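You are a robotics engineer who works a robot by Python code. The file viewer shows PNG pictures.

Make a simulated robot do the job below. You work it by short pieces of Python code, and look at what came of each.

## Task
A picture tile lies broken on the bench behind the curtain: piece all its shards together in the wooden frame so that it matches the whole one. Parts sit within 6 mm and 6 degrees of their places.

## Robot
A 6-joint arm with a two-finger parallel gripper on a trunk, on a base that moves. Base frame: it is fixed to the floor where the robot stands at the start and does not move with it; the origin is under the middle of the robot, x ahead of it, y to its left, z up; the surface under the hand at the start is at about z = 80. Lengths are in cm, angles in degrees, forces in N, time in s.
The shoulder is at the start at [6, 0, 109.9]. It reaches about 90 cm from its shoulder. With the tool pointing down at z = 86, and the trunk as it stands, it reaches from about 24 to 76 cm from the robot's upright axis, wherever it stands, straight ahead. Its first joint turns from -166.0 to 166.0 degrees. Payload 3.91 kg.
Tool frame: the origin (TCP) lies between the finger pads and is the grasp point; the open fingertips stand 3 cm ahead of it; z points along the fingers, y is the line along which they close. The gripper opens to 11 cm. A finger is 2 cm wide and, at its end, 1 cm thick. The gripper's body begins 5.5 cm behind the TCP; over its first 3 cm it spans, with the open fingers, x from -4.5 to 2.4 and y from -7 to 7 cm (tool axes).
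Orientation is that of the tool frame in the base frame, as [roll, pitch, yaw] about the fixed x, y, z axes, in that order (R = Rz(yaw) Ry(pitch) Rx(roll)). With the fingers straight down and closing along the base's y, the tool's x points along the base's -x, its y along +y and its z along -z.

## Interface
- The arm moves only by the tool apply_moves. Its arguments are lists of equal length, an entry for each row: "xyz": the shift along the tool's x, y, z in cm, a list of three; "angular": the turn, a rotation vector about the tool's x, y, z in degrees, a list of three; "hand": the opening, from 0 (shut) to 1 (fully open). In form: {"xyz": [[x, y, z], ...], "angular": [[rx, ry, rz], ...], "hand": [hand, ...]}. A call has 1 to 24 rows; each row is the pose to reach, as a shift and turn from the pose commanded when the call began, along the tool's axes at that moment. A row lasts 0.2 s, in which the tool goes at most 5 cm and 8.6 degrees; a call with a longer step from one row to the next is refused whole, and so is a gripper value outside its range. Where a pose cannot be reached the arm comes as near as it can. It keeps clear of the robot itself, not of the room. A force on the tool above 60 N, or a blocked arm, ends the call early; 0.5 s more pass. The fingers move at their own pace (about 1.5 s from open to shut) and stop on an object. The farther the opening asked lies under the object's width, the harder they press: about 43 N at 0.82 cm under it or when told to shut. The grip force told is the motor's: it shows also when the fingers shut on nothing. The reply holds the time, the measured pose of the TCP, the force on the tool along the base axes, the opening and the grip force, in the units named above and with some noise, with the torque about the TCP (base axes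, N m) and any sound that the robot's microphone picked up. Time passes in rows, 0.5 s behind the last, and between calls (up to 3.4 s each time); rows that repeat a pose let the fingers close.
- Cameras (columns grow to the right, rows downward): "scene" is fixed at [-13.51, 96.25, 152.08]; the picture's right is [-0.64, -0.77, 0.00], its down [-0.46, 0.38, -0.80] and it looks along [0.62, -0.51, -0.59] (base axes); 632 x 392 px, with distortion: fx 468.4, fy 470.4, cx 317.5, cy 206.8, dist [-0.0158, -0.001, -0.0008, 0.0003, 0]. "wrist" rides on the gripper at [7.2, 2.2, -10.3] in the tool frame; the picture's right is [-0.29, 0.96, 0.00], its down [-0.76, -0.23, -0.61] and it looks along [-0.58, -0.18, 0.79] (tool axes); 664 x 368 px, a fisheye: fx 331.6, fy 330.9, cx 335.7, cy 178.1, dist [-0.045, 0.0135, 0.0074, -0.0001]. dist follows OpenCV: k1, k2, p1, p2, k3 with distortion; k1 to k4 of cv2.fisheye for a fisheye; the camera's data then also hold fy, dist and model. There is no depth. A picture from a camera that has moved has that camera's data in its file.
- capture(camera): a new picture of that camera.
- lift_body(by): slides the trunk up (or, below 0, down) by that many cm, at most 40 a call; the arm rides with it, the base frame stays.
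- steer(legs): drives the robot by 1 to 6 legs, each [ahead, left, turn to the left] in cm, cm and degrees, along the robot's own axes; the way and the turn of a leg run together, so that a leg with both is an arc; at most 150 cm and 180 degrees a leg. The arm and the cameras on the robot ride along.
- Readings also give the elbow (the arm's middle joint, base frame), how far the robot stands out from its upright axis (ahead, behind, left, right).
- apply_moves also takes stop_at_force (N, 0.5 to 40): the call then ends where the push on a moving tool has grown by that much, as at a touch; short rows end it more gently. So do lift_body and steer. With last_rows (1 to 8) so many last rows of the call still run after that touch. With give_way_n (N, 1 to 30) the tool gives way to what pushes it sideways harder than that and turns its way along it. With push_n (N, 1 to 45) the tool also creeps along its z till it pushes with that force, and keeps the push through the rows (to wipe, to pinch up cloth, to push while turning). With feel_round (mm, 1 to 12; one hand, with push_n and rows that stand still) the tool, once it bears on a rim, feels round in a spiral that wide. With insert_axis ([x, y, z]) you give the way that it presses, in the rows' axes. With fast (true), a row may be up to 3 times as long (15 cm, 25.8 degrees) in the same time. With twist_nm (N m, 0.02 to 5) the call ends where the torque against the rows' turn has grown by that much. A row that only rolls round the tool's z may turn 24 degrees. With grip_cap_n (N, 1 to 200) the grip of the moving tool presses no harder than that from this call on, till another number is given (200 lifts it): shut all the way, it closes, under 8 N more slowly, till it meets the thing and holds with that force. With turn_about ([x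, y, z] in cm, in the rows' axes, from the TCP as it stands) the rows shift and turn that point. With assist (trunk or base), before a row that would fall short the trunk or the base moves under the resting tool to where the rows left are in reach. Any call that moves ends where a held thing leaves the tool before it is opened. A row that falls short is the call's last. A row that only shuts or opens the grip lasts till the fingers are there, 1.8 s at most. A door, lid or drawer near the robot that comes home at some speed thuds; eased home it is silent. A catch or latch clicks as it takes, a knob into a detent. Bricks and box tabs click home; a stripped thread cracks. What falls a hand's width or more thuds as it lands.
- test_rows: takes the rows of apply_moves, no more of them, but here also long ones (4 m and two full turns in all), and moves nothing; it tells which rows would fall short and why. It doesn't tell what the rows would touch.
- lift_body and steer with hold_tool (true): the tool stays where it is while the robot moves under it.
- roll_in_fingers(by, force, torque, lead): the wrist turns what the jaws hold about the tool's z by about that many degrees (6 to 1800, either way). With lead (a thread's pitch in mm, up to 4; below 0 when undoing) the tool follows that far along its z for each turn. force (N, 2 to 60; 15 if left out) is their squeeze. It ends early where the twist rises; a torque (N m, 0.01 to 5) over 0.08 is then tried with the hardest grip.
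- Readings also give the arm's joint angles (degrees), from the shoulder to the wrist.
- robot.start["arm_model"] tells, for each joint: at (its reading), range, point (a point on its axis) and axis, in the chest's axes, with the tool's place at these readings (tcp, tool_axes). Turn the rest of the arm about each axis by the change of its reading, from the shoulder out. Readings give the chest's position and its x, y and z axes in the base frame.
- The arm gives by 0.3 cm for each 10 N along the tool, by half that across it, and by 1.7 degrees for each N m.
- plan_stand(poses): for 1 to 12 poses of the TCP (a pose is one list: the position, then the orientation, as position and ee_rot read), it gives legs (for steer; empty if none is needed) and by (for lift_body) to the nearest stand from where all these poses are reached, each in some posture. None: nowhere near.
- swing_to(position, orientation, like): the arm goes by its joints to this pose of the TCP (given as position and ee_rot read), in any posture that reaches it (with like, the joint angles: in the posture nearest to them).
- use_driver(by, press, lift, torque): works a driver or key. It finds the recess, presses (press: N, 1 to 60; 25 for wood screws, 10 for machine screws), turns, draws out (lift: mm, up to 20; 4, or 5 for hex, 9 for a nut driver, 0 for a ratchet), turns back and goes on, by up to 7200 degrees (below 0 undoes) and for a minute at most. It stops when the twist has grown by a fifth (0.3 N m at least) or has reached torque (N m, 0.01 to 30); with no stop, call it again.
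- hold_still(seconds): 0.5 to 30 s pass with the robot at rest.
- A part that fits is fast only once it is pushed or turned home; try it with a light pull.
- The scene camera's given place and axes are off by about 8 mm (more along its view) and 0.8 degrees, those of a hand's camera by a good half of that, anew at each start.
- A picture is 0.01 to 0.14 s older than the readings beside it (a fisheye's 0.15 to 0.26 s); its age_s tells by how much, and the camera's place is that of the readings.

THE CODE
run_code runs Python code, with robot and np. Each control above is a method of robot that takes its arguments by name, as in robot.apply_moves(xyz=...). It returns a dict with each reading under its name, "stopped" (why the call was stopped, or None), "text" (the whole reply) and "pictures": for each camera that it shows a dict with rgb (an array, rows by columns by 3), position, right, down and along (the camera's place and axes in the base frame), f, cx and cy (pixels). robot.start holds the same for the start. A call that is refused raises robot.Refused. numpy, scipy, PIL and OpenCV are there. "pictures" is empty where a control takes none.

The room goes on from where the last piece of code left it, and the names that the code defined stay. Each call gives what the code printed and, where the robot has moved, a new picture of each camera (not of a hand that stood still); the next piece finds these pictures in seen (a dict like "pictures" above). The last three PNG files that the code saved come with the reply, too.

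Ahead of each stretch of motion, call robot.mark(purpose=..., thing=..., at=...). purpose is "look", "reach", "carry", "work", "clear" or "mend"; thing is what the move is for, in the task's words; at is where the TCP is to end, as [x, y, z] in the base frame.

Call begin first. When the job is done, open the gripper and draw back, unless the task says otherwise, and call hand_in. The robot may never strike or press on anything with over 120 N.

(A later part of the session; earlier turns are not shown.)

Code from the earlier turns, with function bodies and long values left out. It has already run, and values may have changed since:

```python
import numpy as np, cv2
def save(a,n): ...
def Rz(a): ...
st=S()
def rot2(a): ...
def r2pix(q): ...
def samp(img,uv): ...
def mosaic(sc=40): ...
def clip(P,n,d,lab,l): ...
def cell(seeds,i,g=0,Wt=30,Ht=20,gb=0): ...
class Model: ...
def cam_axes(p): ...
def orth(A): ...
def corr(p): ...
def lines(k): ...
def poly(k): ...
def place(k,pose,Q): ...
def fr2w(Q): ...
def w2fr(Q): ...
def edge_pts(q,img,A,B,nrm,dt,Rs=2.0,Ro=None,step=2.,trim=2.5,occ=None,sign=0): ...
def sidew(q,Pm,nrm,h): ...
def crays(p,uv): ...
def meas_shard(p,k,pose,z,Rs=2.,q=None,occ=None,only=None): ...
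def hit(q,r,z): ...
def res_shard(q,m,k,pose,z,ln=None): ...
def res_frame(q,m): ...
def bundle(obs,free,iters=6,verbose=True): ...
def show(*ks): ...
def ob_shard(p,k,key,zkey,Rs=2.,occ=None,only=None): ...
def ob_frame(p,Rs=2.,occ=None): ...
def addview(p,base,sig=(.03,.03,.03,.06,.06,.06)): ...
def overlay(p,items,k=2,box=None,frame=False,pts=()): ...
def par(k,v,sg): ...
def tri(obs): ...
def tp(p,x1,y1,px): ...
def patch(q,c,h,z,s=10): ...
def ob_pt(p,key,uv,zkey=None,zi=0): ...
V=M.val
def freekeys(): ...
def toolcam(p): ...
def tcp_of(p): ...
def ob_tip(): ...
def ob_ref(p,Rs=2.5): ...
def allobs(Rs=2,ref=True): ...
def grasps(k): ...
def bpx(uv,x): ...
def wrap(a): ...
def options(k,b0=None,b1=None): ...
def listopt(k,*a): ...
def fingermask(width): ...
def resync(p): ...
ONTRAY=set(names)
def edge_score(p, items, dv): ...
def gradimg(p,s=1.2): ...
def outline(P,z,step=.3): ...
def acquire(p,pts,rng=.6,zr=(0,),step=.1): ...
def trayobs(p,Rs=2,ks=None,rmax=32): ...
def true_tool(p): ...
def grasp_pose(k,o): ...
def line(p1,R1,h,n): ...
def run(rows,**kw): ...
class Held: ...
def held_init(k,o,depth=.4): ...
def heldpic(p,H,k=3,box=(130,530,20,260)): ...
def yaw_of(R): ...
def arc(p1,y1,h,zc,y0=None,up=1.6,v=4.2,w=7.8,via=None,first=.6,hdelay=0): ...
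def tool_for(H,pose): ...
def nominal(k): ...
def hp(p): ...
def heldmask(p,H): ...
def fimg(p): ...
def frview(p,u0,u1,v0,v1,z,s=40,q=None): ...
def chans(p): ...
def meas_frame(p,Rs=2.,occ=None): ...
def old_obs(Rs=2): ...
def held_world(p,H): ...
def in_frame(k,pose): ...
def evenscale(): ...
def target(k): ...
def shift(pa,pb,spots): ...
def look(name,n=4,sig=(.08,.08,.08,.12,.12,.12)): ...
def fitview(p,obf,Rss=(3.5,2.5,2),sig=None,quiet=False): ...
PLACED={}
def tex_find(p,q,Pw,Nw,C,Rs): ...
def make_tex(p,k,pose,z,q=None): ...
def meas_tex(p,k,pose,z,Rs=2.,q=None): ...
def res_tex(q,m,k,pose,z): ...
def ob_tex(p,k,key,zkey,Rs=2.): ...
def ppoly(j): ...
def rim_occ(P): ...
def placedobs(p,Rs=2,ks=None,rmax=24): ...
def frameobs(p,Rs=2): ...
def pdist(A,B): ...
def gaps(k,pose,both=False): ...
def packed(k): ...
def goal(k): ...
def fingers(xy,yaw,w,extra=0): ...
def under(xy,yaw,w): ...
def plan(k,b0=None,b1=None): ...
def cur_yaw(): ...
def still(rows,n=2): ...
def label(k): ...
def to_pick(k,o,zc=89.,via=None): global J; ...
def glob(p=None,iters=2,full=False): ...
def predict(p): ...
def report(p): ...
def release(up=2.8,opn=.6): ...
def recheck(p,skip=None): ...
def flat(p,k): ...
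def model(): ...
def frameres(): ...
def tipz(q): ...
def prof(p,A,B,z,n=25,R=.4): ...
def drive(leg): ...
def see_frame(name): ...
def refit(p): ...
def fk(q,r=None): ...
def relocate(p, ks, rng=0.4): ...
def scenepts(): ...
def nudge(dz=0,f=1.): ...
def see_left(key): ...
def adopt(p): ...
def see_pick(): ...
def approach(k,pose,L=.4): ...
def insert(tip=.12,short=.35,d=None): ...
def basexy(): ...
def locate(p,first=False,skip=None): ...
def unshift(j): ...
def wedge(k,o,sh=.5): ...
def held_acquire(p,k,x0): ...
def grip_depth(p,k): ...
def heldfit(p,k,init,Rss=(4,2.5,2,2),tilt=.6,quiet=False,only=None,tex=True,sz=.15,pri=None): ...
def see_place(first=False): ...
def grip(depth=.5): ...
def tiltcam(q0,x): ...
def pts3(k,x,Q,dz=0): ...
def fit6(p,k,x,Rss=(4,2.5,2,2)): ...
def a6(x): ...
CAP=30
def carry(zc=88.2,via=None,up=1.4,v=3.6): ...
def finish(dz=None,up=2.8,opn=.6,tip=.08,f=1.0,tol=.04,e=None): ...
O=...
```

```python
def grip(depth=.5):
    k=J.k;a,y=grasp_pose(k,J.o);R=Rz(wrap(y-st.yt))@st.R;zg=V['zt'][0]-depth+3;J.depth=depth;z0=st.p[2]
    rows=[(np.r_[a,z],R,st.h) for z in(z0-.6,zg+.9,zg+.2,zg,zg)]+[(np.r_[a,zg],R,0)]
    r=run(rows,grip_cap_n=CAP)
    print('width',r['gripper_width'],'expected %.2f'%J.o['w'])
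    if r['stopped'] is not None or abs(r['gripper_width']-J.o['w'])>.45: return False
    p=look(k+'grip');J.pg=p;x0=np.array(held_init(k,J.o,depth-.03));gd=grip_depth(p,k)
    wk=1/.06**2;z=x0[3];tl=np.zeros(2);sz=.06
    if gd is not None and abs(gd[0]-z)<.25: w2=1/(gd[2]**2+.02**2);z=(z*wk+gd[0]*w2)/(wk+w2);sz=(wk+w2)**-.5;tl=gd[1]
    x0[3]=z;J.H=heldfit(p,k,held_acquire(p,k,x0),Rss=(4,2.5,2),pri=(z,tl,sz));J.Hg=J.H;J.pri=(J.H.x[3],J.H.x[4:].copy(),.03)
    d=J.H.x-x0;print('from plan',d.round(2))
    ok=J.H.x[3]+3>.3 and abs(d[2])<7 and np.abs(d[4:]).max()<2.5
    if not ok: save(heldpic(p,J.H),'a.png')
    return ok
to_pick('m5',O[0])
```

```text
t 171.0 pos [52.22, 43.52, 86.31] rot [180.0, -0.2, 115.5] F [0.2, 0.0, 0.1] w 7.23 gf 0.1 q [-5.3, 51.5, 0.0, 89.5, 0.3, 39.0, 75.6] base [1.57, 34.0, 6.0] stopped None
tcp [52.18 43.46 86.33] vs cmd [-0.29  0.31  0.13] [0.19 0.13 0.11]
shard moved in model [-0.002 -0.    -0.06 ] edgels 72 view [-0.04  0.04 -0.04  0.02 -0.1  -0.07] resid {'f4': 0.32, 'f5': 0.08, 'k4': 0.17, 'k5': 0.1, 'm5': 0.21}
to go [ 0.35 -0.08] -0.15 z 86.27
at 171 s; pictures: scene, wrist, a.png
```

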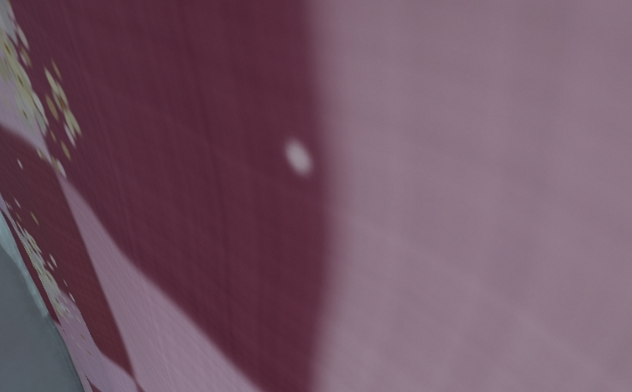

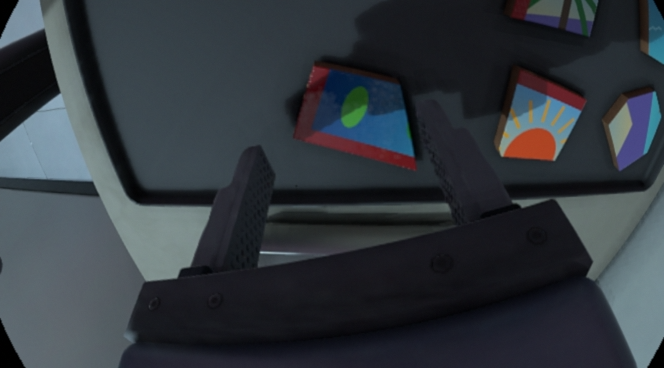

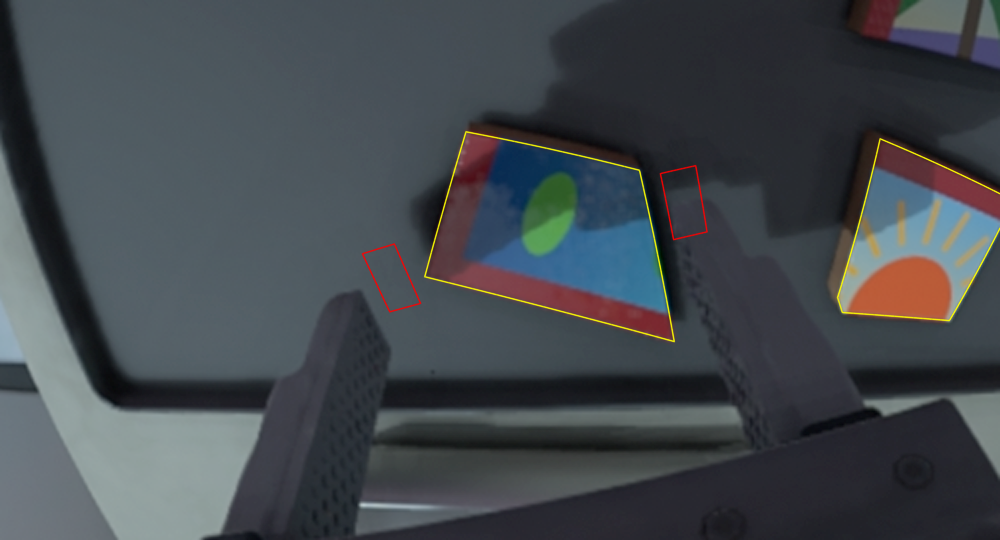

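```python
if grip(.5): carry()
```

```text
t 173.0 pos [52.69, 43.22, 83.83] rot [-179.9, 0.0, 115.4] F [-0.7, 0.2, 1.8] w 6.02 gf 26.9 q [-5.1, 55.3, 0.0, 88.1, 0.0, 36.6, 75.7] base [1.57, 34.0, 6.0] stopped None
width 6.02 expected 6.15
tcp [52.65 43.21 83.79] vs cmd [0.19 0.05 0.12] [-0.1   0.05  0.17]
depth by the tray 0.52 +- 0.03 lean [-0.03  0.01] n 240
held m5 [ -0.24   0.52 -33.97  -2.52  -0.09   0.07] depth 0.48 mad 0.13 tex 53 0.25 {'B': (21, -0.3), 'R': (64, -0.0), 'k3': (11, -0.2), 'm3': (29, 0.0)}
from plan [-0.1  -0.05 -0.34 -0.02 -0.09  0.07]
t 178.2 pos [48.93, -12.33, 86.43] rot [-179.9, -0.2, 129.0] F [-0.7, 0.9, -0.4] w 6.02 gf 27.2 q [54.5, 71.1, 0.0, 45.0, 0.1, 63.9, 2.5] base [1.57, 34.0, 6.0] stopped None
tcp [ 48.98 -12.27  86.46] vs cmd [0.17 0.32 0.22] [ 0.13  0.18 -0.  ]
held m5 [ -0.25   0.53 -33.79  -2.5   -0.23  -0.21] depth 0.50 mad 0.18 tex 53 0.22 {'B': (33, -0.2), 'R': (65, 0.1), 'k3': (1, -0.1), 'm3': (49, 0.1)}
since the grip [-0.02  0.01  0.18  0.02 -0.13 -0.28]
to goal [-0.21   0.312 -0.326] tips over tops 1.37 bottom over floor 1.88 tilt [ 0.32 -0.06]
gaps now {'B': [0.27, 0.28], 'R': [-0.15, -0.12], 'k3': [0.04, 0.1], 'm3': [0.44, 0.48]} at goal {'B': [0.1, 0.09], 'R': [0.2, 0.19], 'k3': [0.03, 0.06], 'm3': [0.11, 0.12]}
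resid {'frame': (87, 0.25), 'n4t': (46, 0.1), 'f3': (20, 0.37), 'f3t': (28, 0.16), 'm4': (38, 0.19), 'm4t': (89, 0.29), 'k3t': (75, 0.46), 'n1': (37, 0.27), 'n1t': (45, 0.13), 'm3': (44, 0.27), 'm3t': (49, 0.2)}
at 178 s; pictures: scene, wrist, a.png
```

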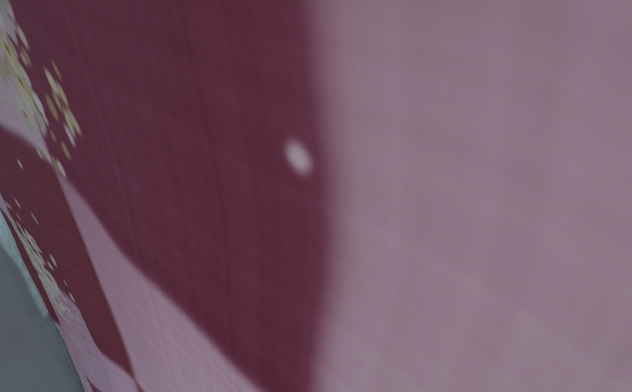

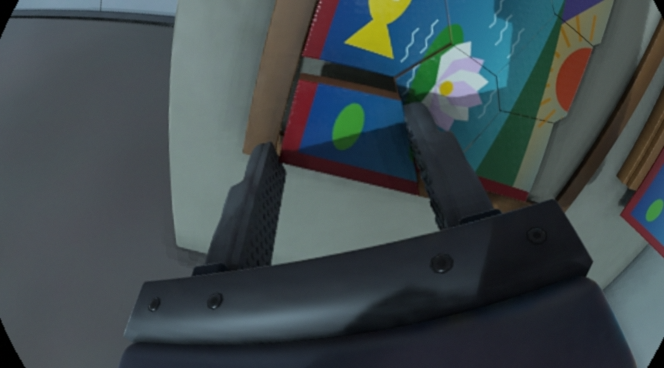

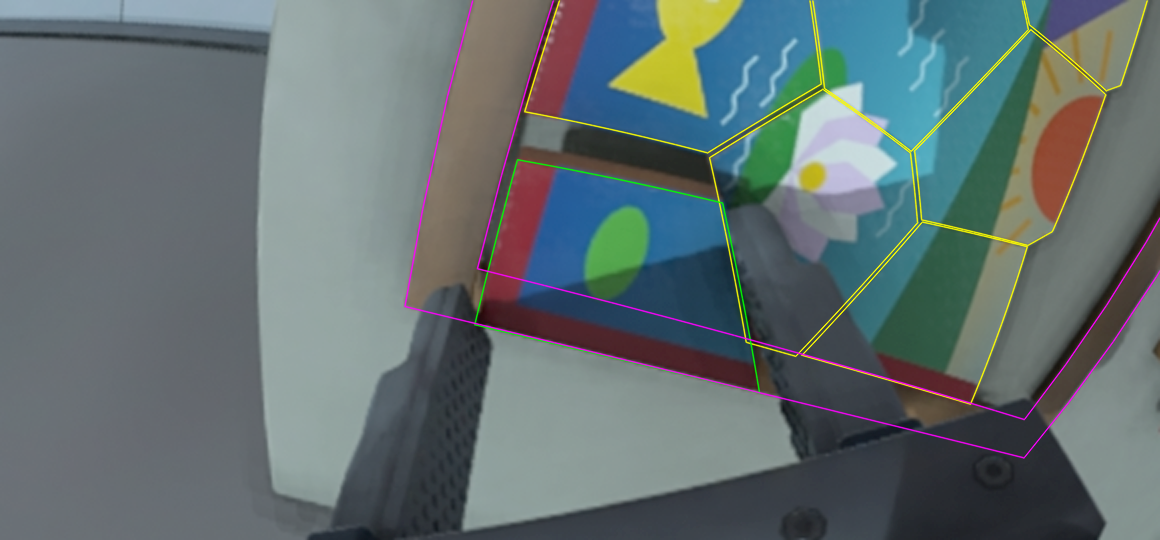

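```python
insert(tip=.10,short=.25,d=[-.22,-.24])
```

```text
approach [-0.22 -0.24] clear 0.41 under [['k3'], ['rim']] {'k3', 'rim'} z 85.04
t 179.7 pos [48.66, -12.19, 85.2] rot [-180.0, -0.2, 129.0] F [0.1, 0.3, 1.2] w 6.02 gf 26.6 q [54.6, 72.1, 0.0, 45.5, 0.1, 62.4, 2.4] base [1.57, 34.0, 6.0] stopped None
tcp [ 48.69 -12.17  85.12] vs cmd [-0.25  0.16  0.08] [0.13 0.07 0.26]
shifted k3 [ 0.079  0.048 -0.052]
shifted m3 [ 0.017  0.039 -0.213]
to goal [ 0.092  0.133 -0.254] tips over tops 0.00 bottom over floor 0.51 tilt [ 0.32 -0.02]
gaps now {'B': [0.03, 0.05], 'R': [0.09, 0.12], 'k3': [0.19, 0.25], 'm3': [0.21, 0.27]} at goal {'B': [0.14, 0.14], 'R': [0.23, 0.22], 'k3': [0.05, 0.09], 'm3': [0.1, 0.14]}
resid {'frame': (103, 0.3), 'n4t': (49, 0.2), 'f3': (27, 0.42), 'f3t': (37, 0.12), 'm4': (39, 0.28), 'm4t': (89, 0.27), 'k3t': (71, 0.12), 'n1': (27, 0.38), 'n1t': (34, 0.1), 'm3t': (58, 0.18)}
came out [ 0.011 -0.036 -0.098]
at 180 s; pictures: scene, wrist, a.png
```

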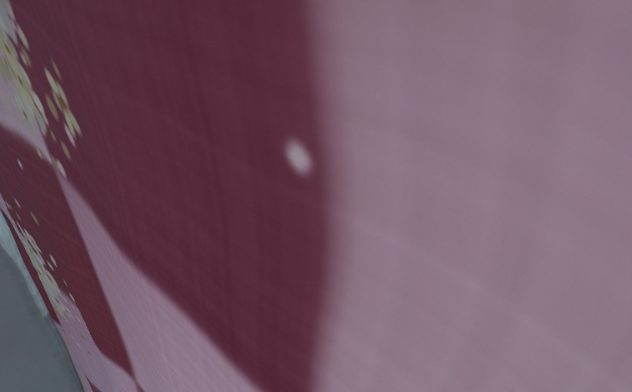

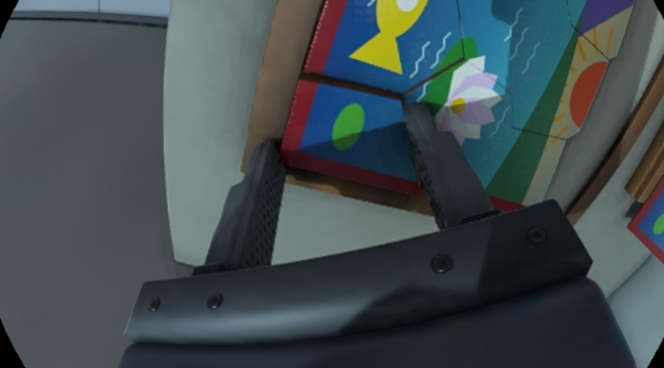

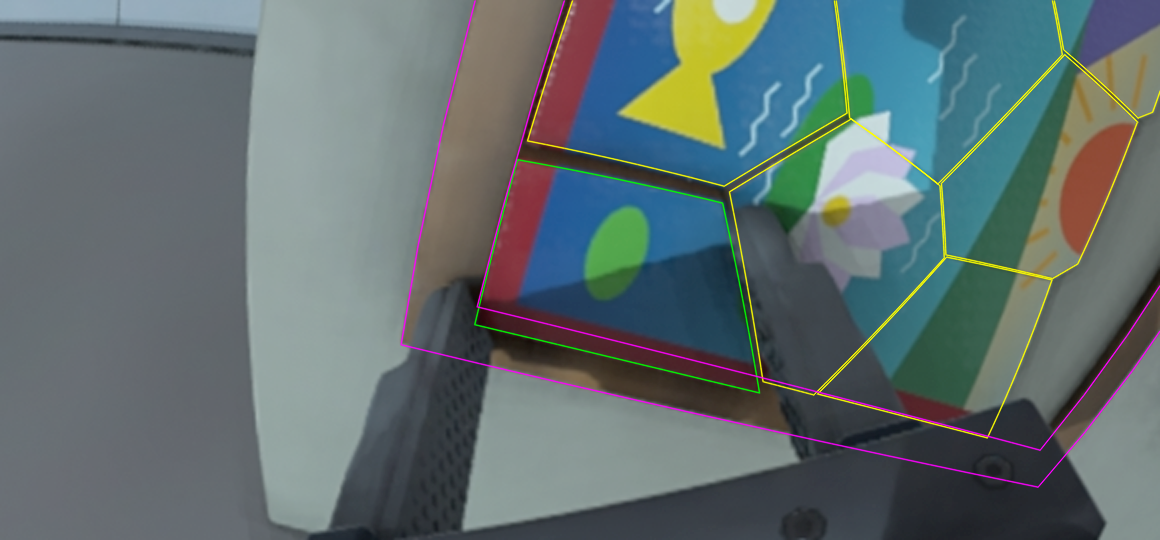

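```python
finish(dz=.1,e=[.065,.07,0])
if 'm5' in PLACED: O=plan('f5')
```

```text
last step [0.065 0.07  0.   ] dz 0.10 {'k3', 'rim'}
t 180.5 pos [48.66, -12.14, 85.24] rot [-179.9, -0.2, 129.0] F [0.2, 1.2, -0.7] w 6.02 gf 26.6 q [54.5, 72.1, 0.0, 45.6, 0.1, 62.5, 2.5] base [1.57, 34.0, 6.0] stopped None
t 182.2 pos [48.65, -12.02, 88.01] rot [179.9, 0.2, 129.0] F [0.7, -0.1, 1.3] w 6.67 gf 0.1 q [54.6, 68.8, 0.0, 47.1, 0.1, 63.9, 2.4] base [1.57, 34.0, 6.0] stopped None
tcp [ 48.7  -12.01  88.05] vs cmd [-0.32  0.29  0.21] [-0.2  -0.32  0.19]
shifted n4 [0.02  0.032 0.034]
shifted f3 [ 0.027  0.026 -0.064]
shifted n1 [0.024 0.026 0.025]
from release [-0.01   0.035 -0.301] gaps {'B': [0.1, 0.1], 'R': [0.21, 0.2], 'k3': [0.11, 0.13], 'm3': [0.12, 0.16]} off place [-0.    0.1  -0.09]
flat? m5 height -0.02 lean [ 0.3 -0.3] n 51 mad 0.07
resid {'frame': (117, 0.24), 'n4t': (48, 0.06), 'f3': (19, 0.14), 'f3t': (31, 0.11), 'm4': (35, 0.26), 'm4t': (90, 0.13), 'k3t': (74, 0.18), 'n1': (33, 0.13), 'n1t': (38, 0.13), 'm3t': (53, 0.14), 'm5t': (49, 0.08)}
0 n3 cost 0.01 w 6.8 off -0.0 al 0 yaw 70 -> -137 q6 -59 -> 108 r 67.7 56.8 turn 121+207 clear 2.2 [['f3'], []]
1 n3 cost 0.01 w 6.8 off -0.0 al 0 yaw -110 -> 43 q6 121 -> -72 r 67.7 56.8 turn 59+153 clear 2.2 [[], ['f3']]
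2 f4 cost 0.06 w 6.6 off 0.1 al 0 yaw -77 -> 76 q6 89 -> -104 r 67.1 57.3 turn 26+153 clear 1.8 [[], []]
3 f4 cost 0.06 w 6.6 off 0.1 al 0 yaw 103 -> -104 q6 -91 -> 76 r 67.1 57.3 turn 154+207 clear 1.8 [[], []]
4 f1 cost 0.48 w 6.5 off -0.5 al 0 yaw -137 -> 16 q6 148 -> -44 r 67.1 57.3 turn 86+153 clear 1.6 [[], ['f3']]
5 f1 cost 0.48 w 6.5 off -0.5 al 0 yaw 43 -> -164 q6 -32 -> 136 r 67.1 57.3 turn 94+207 clear 1.6 [['f3'], []]
6 k1 cost 0.61 w 5.6 off 0.6 al 0 yaw 144 -> -63 q6 -133 -> 35 r 68.1 56.3 turn 195+207 clear 2.3 [[], ['k2']]
7 k1 cost 0.61 w 5.6 off 0.6 al 0 yaw -36 -> 117 q6 47 -> -145 r 68.1 56.3 turn 15+153 clear 2.3 [['k2'], []]
approach (array([0.14334718, 0.37343217]), np.float64(0.4012165628217752))
at 182 s; pictures: scene, wrist, a.png, b.png
```

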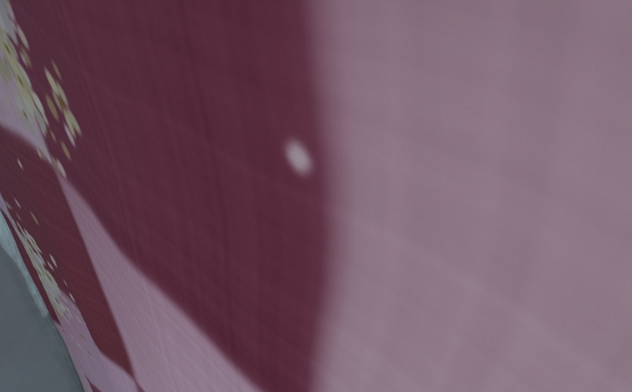

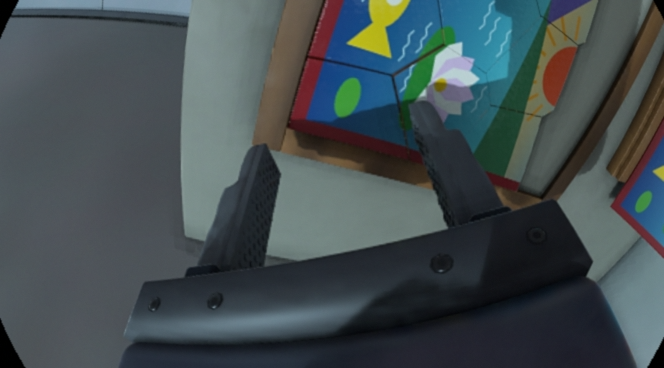

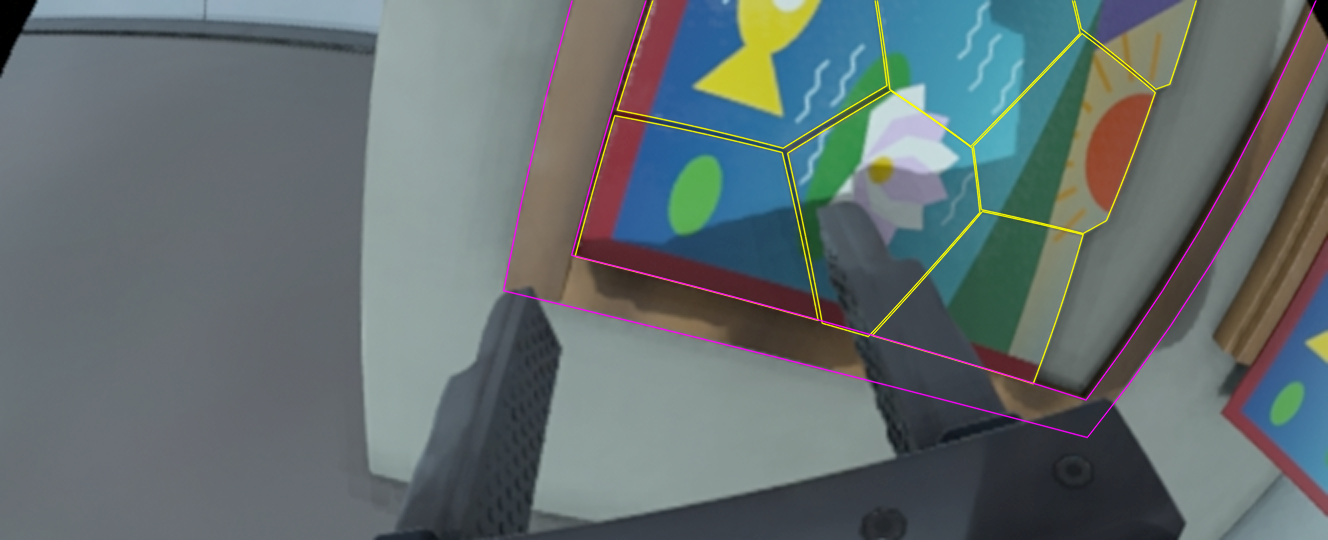

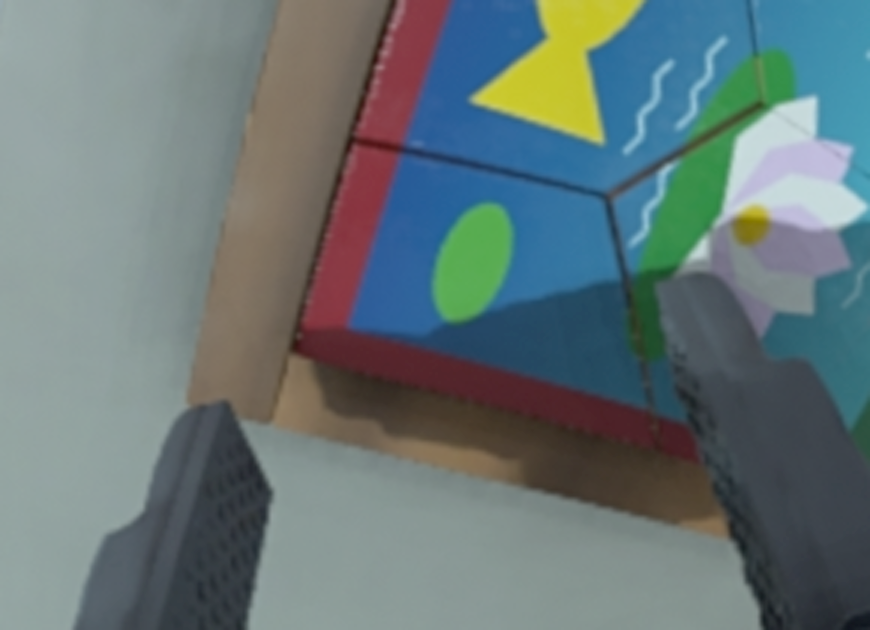

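```python
to_pick('f5',O[2],zc=88.5)
```

```text
t 187.3 pos [73.43, 47.12, 86.15] rot [-180.0, 0.0, 102.6] F [-0.7, 0.1, 0.1] w 7.63 gf 0.2 q [-4.9, 80.6, 0.0, 25.2, 0.0, 74.1, 88.4] base [1.57, 34.0, 6.0] stopped None
tcp [73.44 47.11 86.14] vs cmd [-0.04 -0.14 -0.06] [-0.05  0.04  0.01]
shard moved in model [ 0.028 -0.    -0.05 ] edgels 39 view [-0.1   0.08 -0.05  0.1  -0.04 -0.23] resid {'f4': 0.09, 'f5': 0.18, 'k4': 0.17, 'k5': 0.52}
to go [0.18 0.23] 0.07 z 86.0
at 187 s; pictures: scene, wrist, a.png
```

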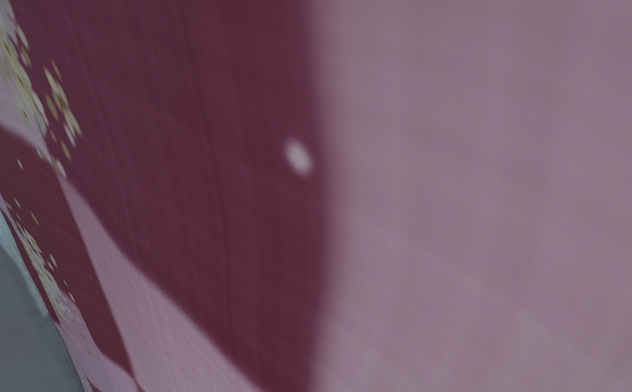

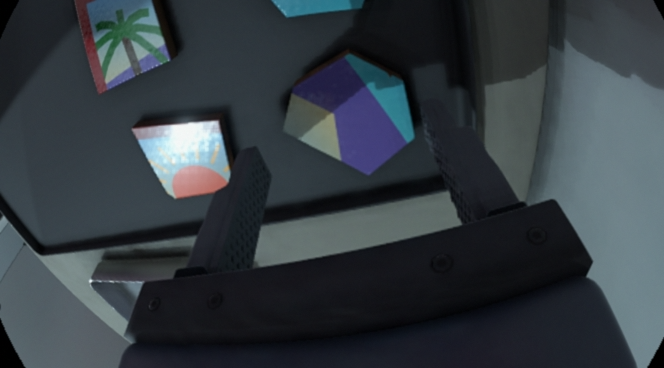

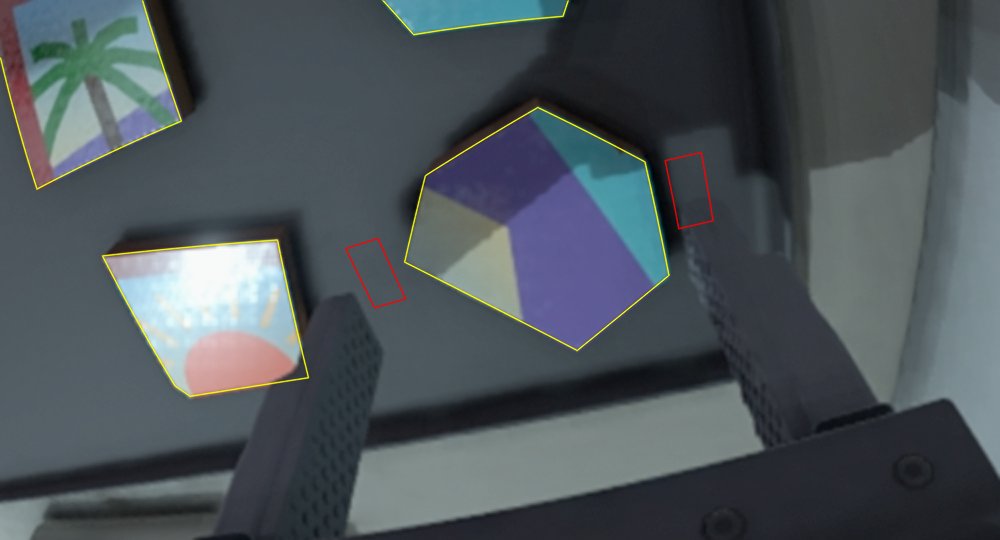

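```python
if grip(.55): carry()
```

```text
t 189.3 pos [73.59, 47.33, 83.8] rot [-179.8, 0.1, 102.5] F [-0.3, -0.8, 0.1] w 6.45 gf 27.3 q [-5.2, 83.7, 0.0, 22.8, -0.1, 73.6, 88.7] base [1.57, 34.0, 6.0] stopped None
width 6.45 expected 6.57
tcp [73.62 47.44 83.9 ] vs cmd [0.12 0.2  0.28] [-0.13  0.16 -0.14]
depth by the tray 0.47 +- 0.02 lean [ 0.28 -0.1 ] n 331
held f5 [  0.24   0.38 199.65  -2.55   0.11   0.07] depth 0.45 mad 0.20 tex 37 0.13 {'f3': (34, -0.1), 'n3': (13, -0.3), 'k1': (42, 0.0), 'f1': (29, -0.1), 'k2': (28, 0.1)}
from plan [ 0.1  -0.05  0.09 -0.02  0.11  0.07]
t 195.4 pos [57.89, 7.08, 86.45] rot [-180.0, 0.0, -104.4] F [-0.1, -0.2, -0.1] w 6.45 gf 26.8 q [34.5, 63.6, 0.0, 61.4, 0.0, 55.0, -104.0] base [1.57, 34.0, 6.0] stopped None
tcp [57.94  7.07 86.43] vs cmd [0.12 0.24 0.19] [ 0.02 -0.04  0.13]
held f5 [  0.25   0.4  199.65  -2.55   0.08  -0.05] depth 0.45 mad 0.13 tex 37 0.44 {'f3': (34, 0.0), 'n3': (15, -0.3), 'k1': (27, -0.0), 'f1': (29, 0.0), 'k2': (27, 0.1)}
since the grip [ 0.01  0.02 -0.   -0.   -0.03 -0.12]
to goal [-0.272 -0.559 -0.287] tips over tops 1.46 bottom over floor 1.91 tilt [0.07 0.18]
gaps now {'f3': [0.62, 0.61], 'k2': [0.59, 0.62]} at goal {'f3': [0.07, 0.05], 'k2': [0.07, 0.09]}
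resid {'frame': (208, 0.35), 'k2': (73, 0.28), 'k2t': (38, 0.27), 'f3': (80, 0.21), 'f3t': (46, 0.21)}
at 195 s; pictures: scene, wrist, a.png
```

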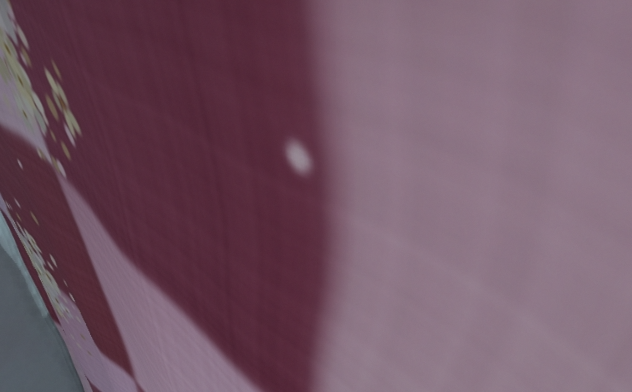

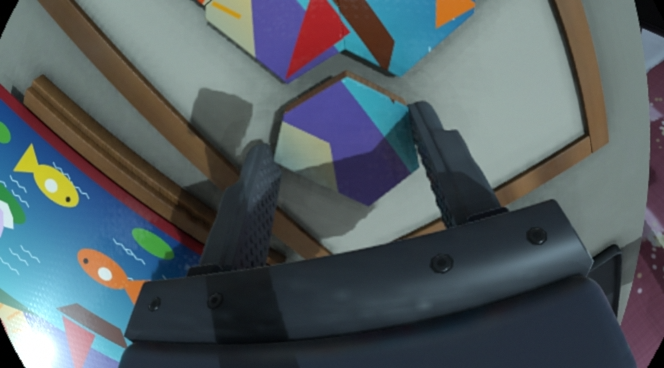

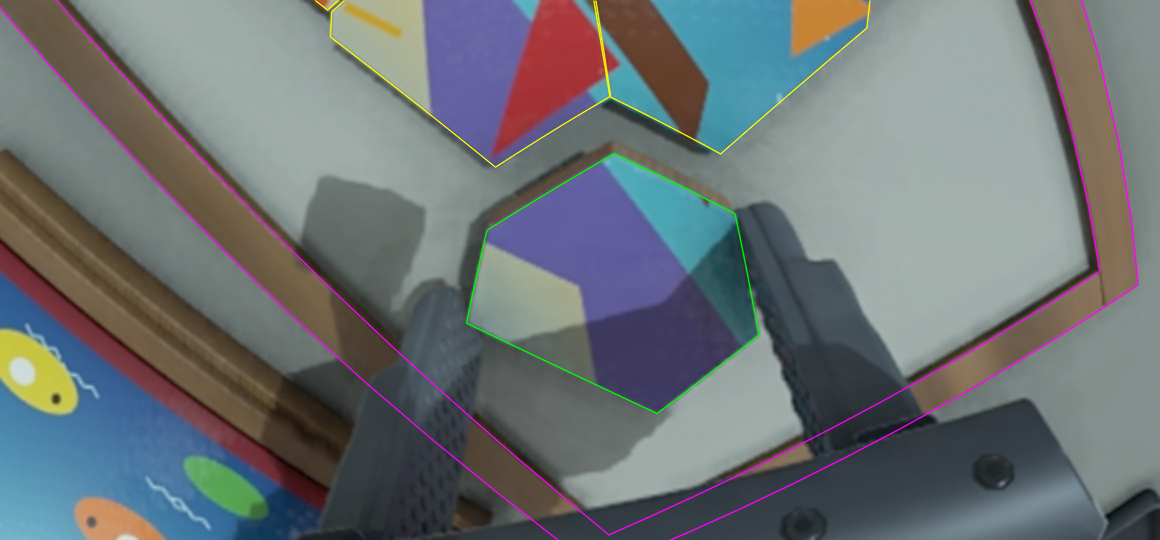

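```python
recheck(J.p);refit(J.p);J.H=J.H0=heldfit(J.p,J.k,J.H.x,pri=(J.H.x[3],J.H.x[4:],.1));report(J.p);adopt(J.p);J.from_=st.p.copy()
def offs(): print({j:(V[PLACED[j]]-target(j)).round(2).tolist() for j in PLACED})
offs()
insert(tip=.16)
```

```text
n 22640 mad px 0.166 step 0.0092
n 22641 mad px 0.167 step 0.0086
ks [1.0075] gap [0.077 0.054] z [81.23] [82.] [81.2 81.6] fsize [30.13 20.18  1.72] cdt [-0.36 -0.42 -0.15] even [0.106 0.12 ]
held f5 [  0.26   0.39 199.6   -2.5    0.12  -0.18] depth 0.50 mad 0.14 tex 37 0.46 {'f3': (34, 0.0), 'n3': (15, -0.1), 'k1': (28, -0.1), 'f1': (29, 0.1), 'k2': (27, 0.1)}
to goal [-0.264 -0.565 -0.255] tips over tops 1.40 bottom over floor 1.90 tilt [0.05 0.16]
gaps now {'f3': [0.62, 0.61], 'k2': [0.59, 0.62]} at goal {'f3': [0.07, 0.04], 'k2': [0.07, 0.09]}
resid {'frame': (208, 0.31), 'k2': (73, 0.29), 'k2t': (38, 0.24), 'f3': (84, 0.16), 'f3t': (45, 0.19)}
{'n4': [0.04, -0.01, -0.27], 'k2': [-0.02, 0.01, -0.3], 'f3': [-0.1, 0.02, 0.38], 'm4': [-0.02, 0.05, -0.21], 'k3': [0.07, 0.06, -0.35], 'n1': [0.03, 0.13, 0.1], 'n5': [0.05, 0.07, -0.34], 'm3': [0.03, 0.14, -0.55], 'm5': [-0.0, 0.11, -0.06]}
approach [0.16 0.37] clear 0.40 under [[], []] set() z 84.65
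t 197.1 pos [57.71, 6.83, 84.6] rot [-180.0, 0.0, -104.8] F [0.7, 0.6, -0.5] w 6.45 gf 26.6 q [34.9, 65.5, 0.0, 61.1, 0.0, 53.4, -104.0] base [1.57, 34.0, 6.0] stopped None
tcp [57.71  6.75 84.61] vs cmd [-0.05  0.2  -0.04] [-0.03  0.07 -0.16]
to goal [ 0.006 -0.327  0.246] tips over tops -0.40 bottom over floor 0.10 tilt [0.02 0.24]
gaps now {'f3': [0.4, 0.37], 'k2': [0.24, 0.24]} at goal {'f3': [0.06, 0.05], 'k2': [0.07, 0.09]}
resid {'frame': (201, 0.33), 'k2': (55, 0.18), 'k2t': (46, 0.35), 'f3': (70, 0.19), 'f3t': (59, 0.25), 'm4': (12, 0.36)}
came out [-0.06   0.199 -0.048]
at 197 s; pictures: scene, wrist, a.png
```

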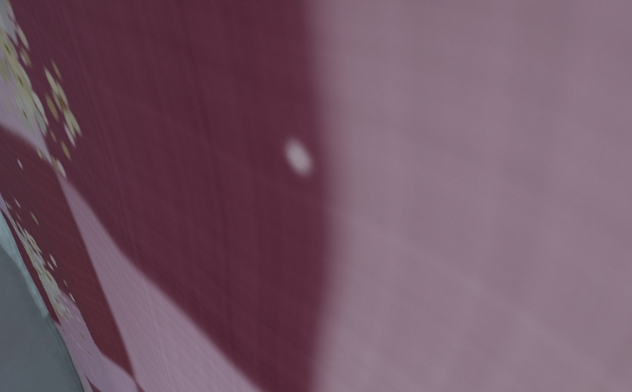

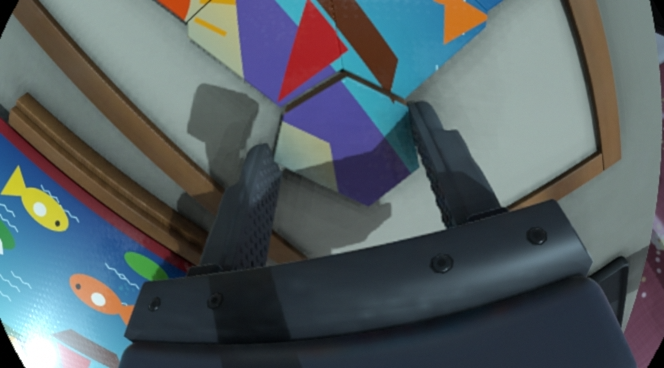

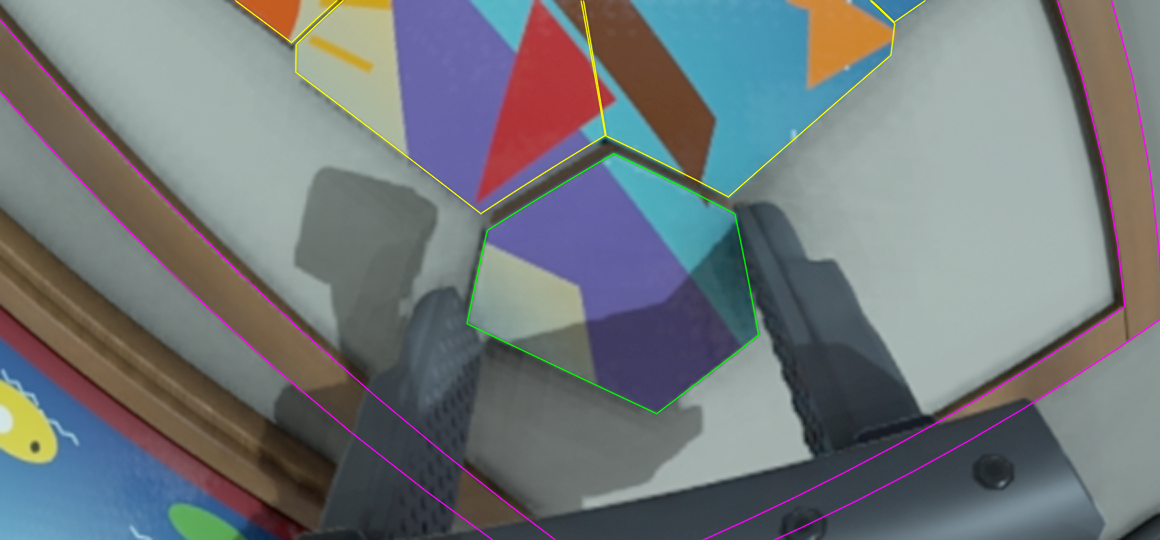

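```python
def err():
    pose,z=held_world(J.p,J.H);e=goal(J.k)-pose;e[2]=wrap(e[2]);return e
nudge()
if np.hypot(*err()[:2])<.12:
    finish()
    if 'f5' in PLACED: O=plan('f4')
```

```text
nudge [ 0.006 -0.327  0.246]
t 198.1 pos [57.7, 6.42, 84.88] rot [179.9, 0.0, -104.8] F [-0.2, -0.4, 0.3] w 6.45 gf 27.1 q [35.2, 65.6, 0.0, 60.6, 0.0, 53.8, -104.2] base [1.57, 34.0, 6.0] stopped None
tcp [57.72  6.39 84.83] vs cmd [ 0.02 -0.03  0.22] [ 0.01  0.08 -0.29]
to goal [-0.003  0.026  0.23 ] tips over tops -0.29 bottom over floor 0.21 tilt [0.02 0.25]
gaps now {'f3': [0.05, 0.02], 'k2': [0.06, 0.07]} at goal {'f3': [0.06, 0.05], 'k2': [0.07, 0.09]}
resid {'frame': (200, 0.33), 'k2': (52, 0.21), 'k2t': (50, 0.32), 'f3': (57, 0.22), 'f3t': (62, 0.29), 'm4': (16, 0.28), 'n5': (9, 0.85)}
came out [ 0.003 -0.028  0.106]
last step [0. 0. 0.] dz -0.11 set()
t 198.7 pos [57.66, 6.46, 84.59] rot [-180.0, 0.0, -104.8] F [-0.3, 0.0, -0.4] w 6.45 gf 27.3 q [35.2, 65.8, 0.0, 60.6, 0.0, 53.6, -104.2] base [1.57, 34.0, 6.0] stopped None
t 200.2 pos [57.6, 6.51, 87.49] rot [179.9, 0.0, -104.4] F [-0.4, 0.3, 0.1] w 7.1 gf 0.0 q [35.1, 62.8, 0.0, 60.9, 0.0, 56.4, -104.7] base [1.57, 34.0, 6.0] stopped None
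tcp [57.69  6.42 87.5 ] vs cmd [-0.02  0.03  0.1 ] [-0.01  0.03  0.18]
from release [-0.02   0.074 -0.04 ] gaps {'f3': [0.12, 0.09], 'k2': [0.08, 0.09]} off place [-0.05  0.03 -0.27]
flat? f5 height 0.06 lean [0.  2.1] n 137 mad 0.26
resid {'frame': (198, 0.32), 'k2': (45, 0.22), 'k2t': (44, 0.18), 'f3': (49, 0.21), 'f3t': (55, 0.16), 'f5': (98, 0.4), 'f5t': (37, 0.52)}
0 f5 cost 0.02 w 6.1 off -0.0 al 0 yaw 182 -> -104 q6 -164 -> 74 r 68.3 51.0 turn 107+287 clear 4.9 [['f5'], []]
1 f5 cost 0.02 w 6.1 off -0.0 al 0 yaw 2 -> 76 q6 16 -> -106 r 68.3 51.0 turn 73+73 clear 4.9 [[], ['f5']]
2 m1 cost 0.11 w 6.3 off -0.1 al 0 yaw 31 -> 104 q6 -12 -> -134 r 68.5 51.3 turn 45+73 clear 5.4 [[], ['f5']]
3 m1 cost 0.11 w 6.3 off -0.1 al 0 yaw -149 -> -76 q6 168 -> 46 r 68.5 51.3 turn 225+73 clear 5.4 [['f5'], []]
4 f1 cost 0.11 w 6.9 off -0.1 al 0 yaw -110 -> -37 q6 128 -> 6 r 67.9 51.2 turn 185+73 clear 2.5 [[], ['k2', 'n5']]
5 f1 cost 0.11 w 6.9 off -0.1 al 0 yaw 70 -> 143 q6 -52 -> -174 r 67.9 51.2 turn 5+73 clear 2.5 [['k2', 'n5'], []]
6 n2 cost 0.31 w 6.3 off 0.0 al 0 yaw -16 -> 57 q6 34 -> -88 r 68.3 51.2 turn 91+73 clear 4.5 [[], ['k2', 'f5']]
7 n2 cost 0.31 w 6.3 off 0.0 al 0 yaw 164 -> -123 q6 -146 -> 92 r 68.3 51.2 turn 89+287 clear 4.5 [['k2', 'f5'], []]
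approach (array([-0.29725793,  0.26765224]), np.float64(0.3634021644116068))
at 200 s; pictures: scene, wrist, a.png, b.png
```

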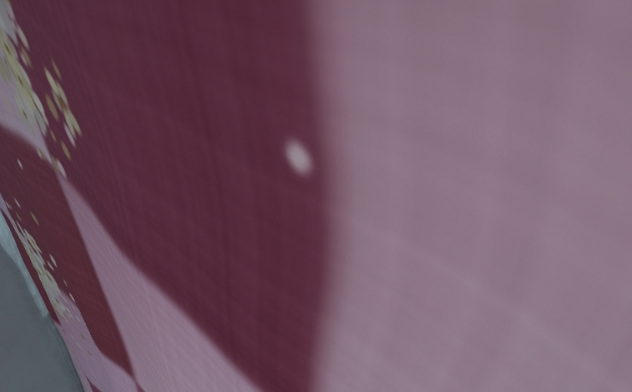

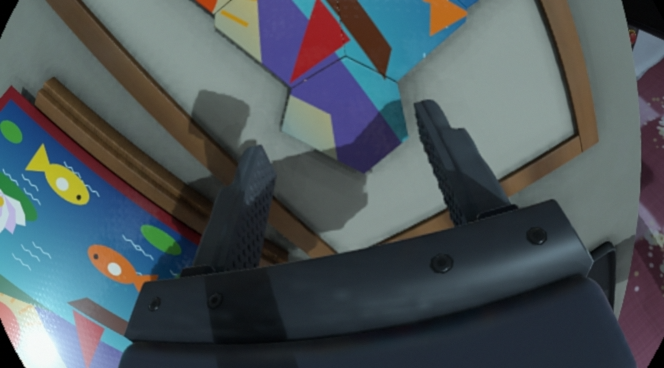

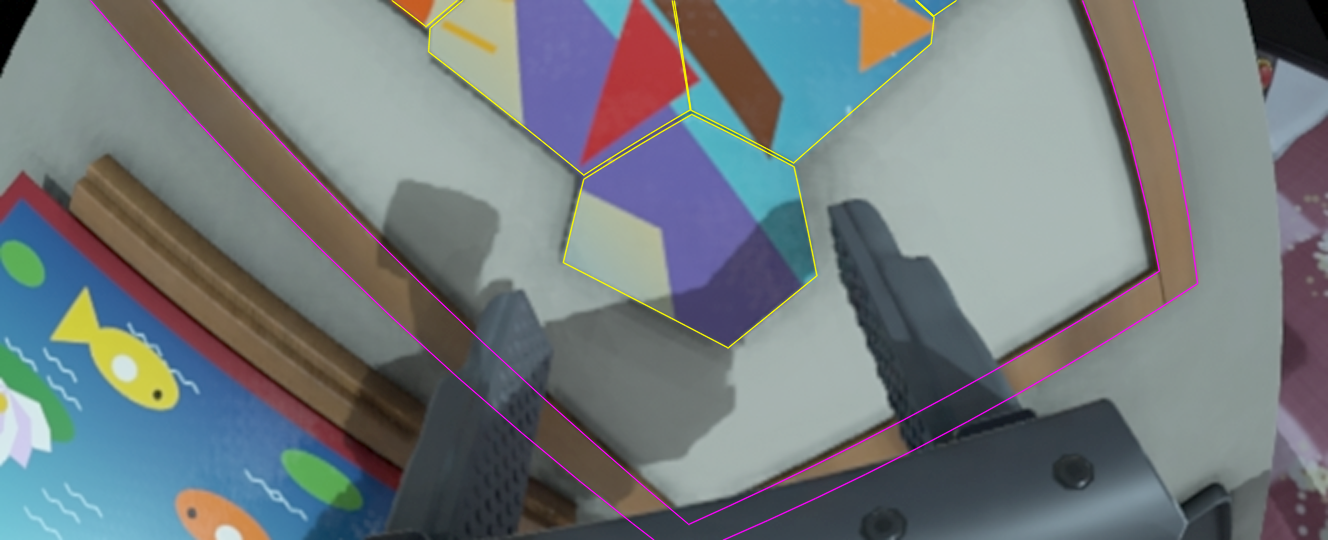

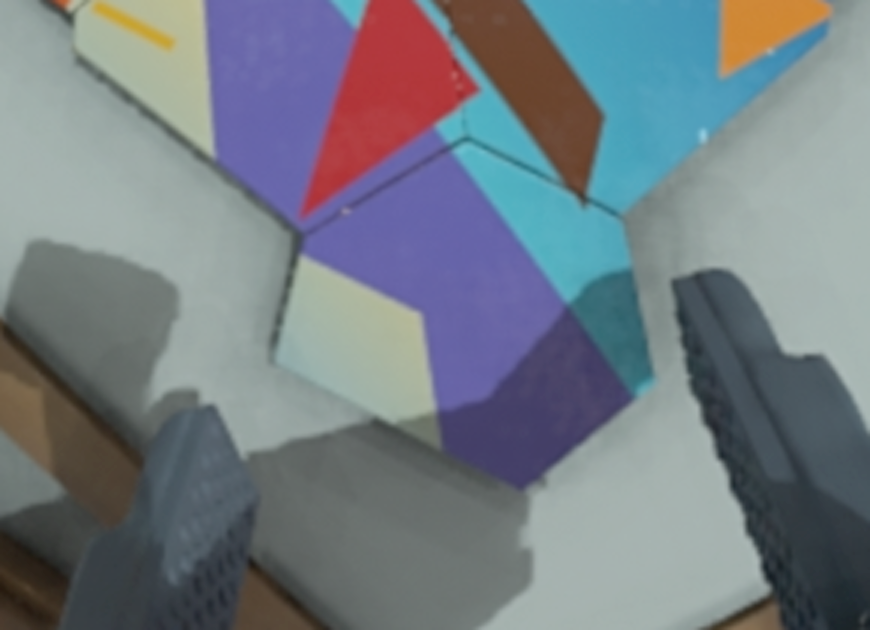

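```python
to_pick('f4',O[1],zc=88.5)
```

```text
t 204.7 pos [72.37, 55.84, 86.19] rot [-179.7, 0.1, -177.2] F [-0.2, 0.1, -0.2] w 7.27 gf 0.0 q [-12.3, 83.9, 0.0, 18.0, -0.3, 78.0, 15.6] base [1.57, 34.0, 6.0] stopped None
tcp [72.4  55.83 86.2 ] vs cmd [-0.07 -0.06  0.  ] [-0.31 -0.09  0.29]
shard moved in model [-0.002 -0.001 -0.172] edgels 71 view [-0.12  0.13 -0.05  0.03 -0.07 -0.13] resid {'f2': 0.09, 'f4': 0.18, 'k4': 0.06, 'k5': 0.22}
to go [0.17 0.08] -0.44 z 86.14
at 205 s; pictures: scene, wrist, a.png
```

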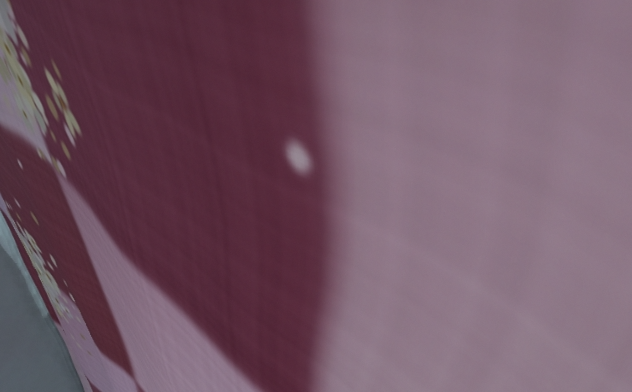

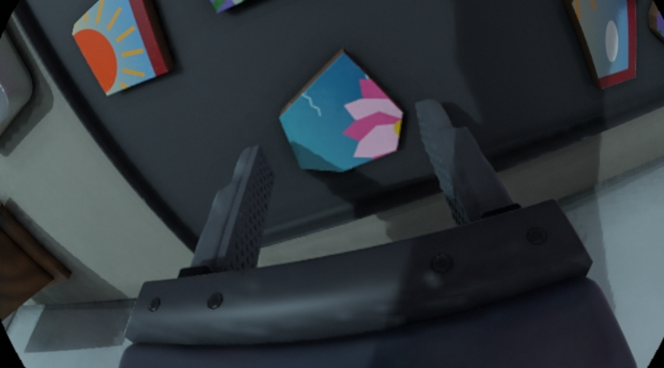

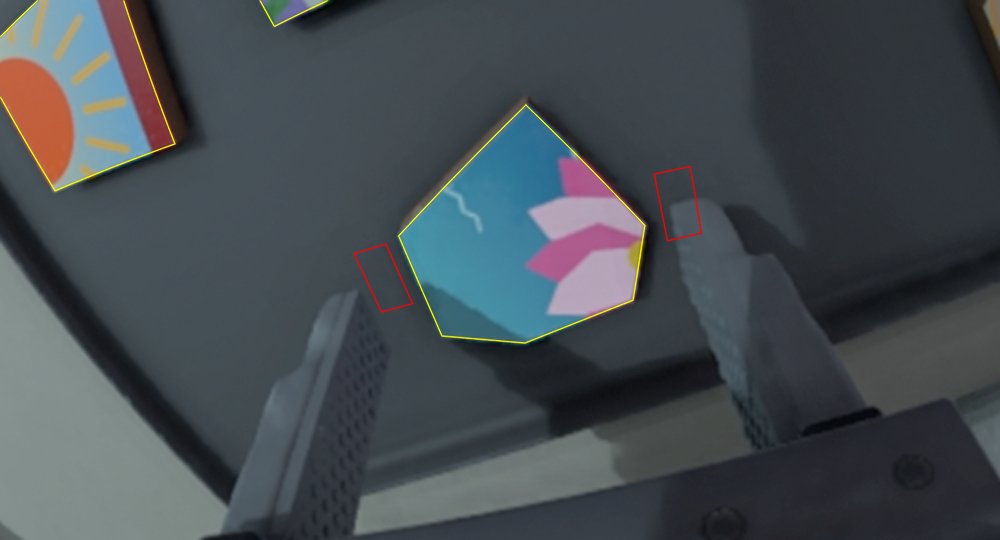

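```python
if grip(.52): carry()
```

```text
t 206.8 pos [72.65, 55.88, 83.84] rot [-179.7, 0.1, -177.9] F [-0.5, 0.2, 0.4] w 6.06 gf 27.0 q [-12.3, 87.0, 0.0, 15.8, -0.3, 77.1, 16.3] base [1.57, 34.0, 6.0] stopped None
width 6.06 expected 6.14
tcp [72.66 55.9  83.91] vs cmd [0.19 0.01 0.2 ] [-0.23 -0.12 -0.08]
depth by the tray 0.50 +- 0.01 lean [0.1 0.1] n 221
held f4 [  -0.08   -0.02 -160.35   -2.5    -0.06    0.05] depth 0.50 mad 0.13 tex 64 0.14 {'k2': (47, 0.0), 'f5': (1, -0.2), 'f1': (20, 0.2), 'm2': (29, -0.1), 'n2': (13, -0.0), 'm1': (41, 0.1)}
from plan [-0.02 -0.02  0.1   0.   -0.06  0.05]
t 211.4 pos [51.3, 8.46, 86.26] rot [180.0, 0.0, -105.0] F [-0.4, -0.2, -0.6] w 6.06 gf 27.2 q [36.7, 56.7, 0.0, 77.4, 0.0, 45.9, -105.6] base [1.57, 34.0, 6.0] stopped None
tcp [51.37  8.55 86.26] vs cmd [ 0.12  0.05 -0.05] [-0.02  0.03 -0.46]
held f4 [  -0.07   -0.01 -160.38   -2.49   -0.06    0.02] depth 0.51 mad 0.11 tex 63 0.31 {'k2': (47, -0.0), 'f1': (16, -0.1), 'm2': (25, 0.0), 'n2': (13, 0.1), 'm1': (40, 0.1)}
since the grip [ 0.    0.02 -0.03  0.01 -0.   -0.03]
to goal [ 0.246 -0.039  0.298] tips over tops 1.26 bottom over floor 1.77 tilt [0.02 0.19]
gaps now {'k2': [0.17, 0.17], 'f5': [0.3, 0.3]} at goal {'k2': [0.05, 0.08], 'f5': [0.05, 0.06]}
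resid {'frame': (170, 0.3), 'k2': (41, 0.17), 'k2t': (69, 0.19), 'f3': (41, 0.62), 'f3t': (86, 0.11), 'm4': (35, 0.28), 'm4t': (68, 0.17), 'n1': (8, 0.23), 'n5': (26, 0.65), 'n5t': (10, 0.23), 'f5': (39, 0.25), 'f5t': (26, 0.49)}
at 211 s; pictures: scene, wrist, a.png
```

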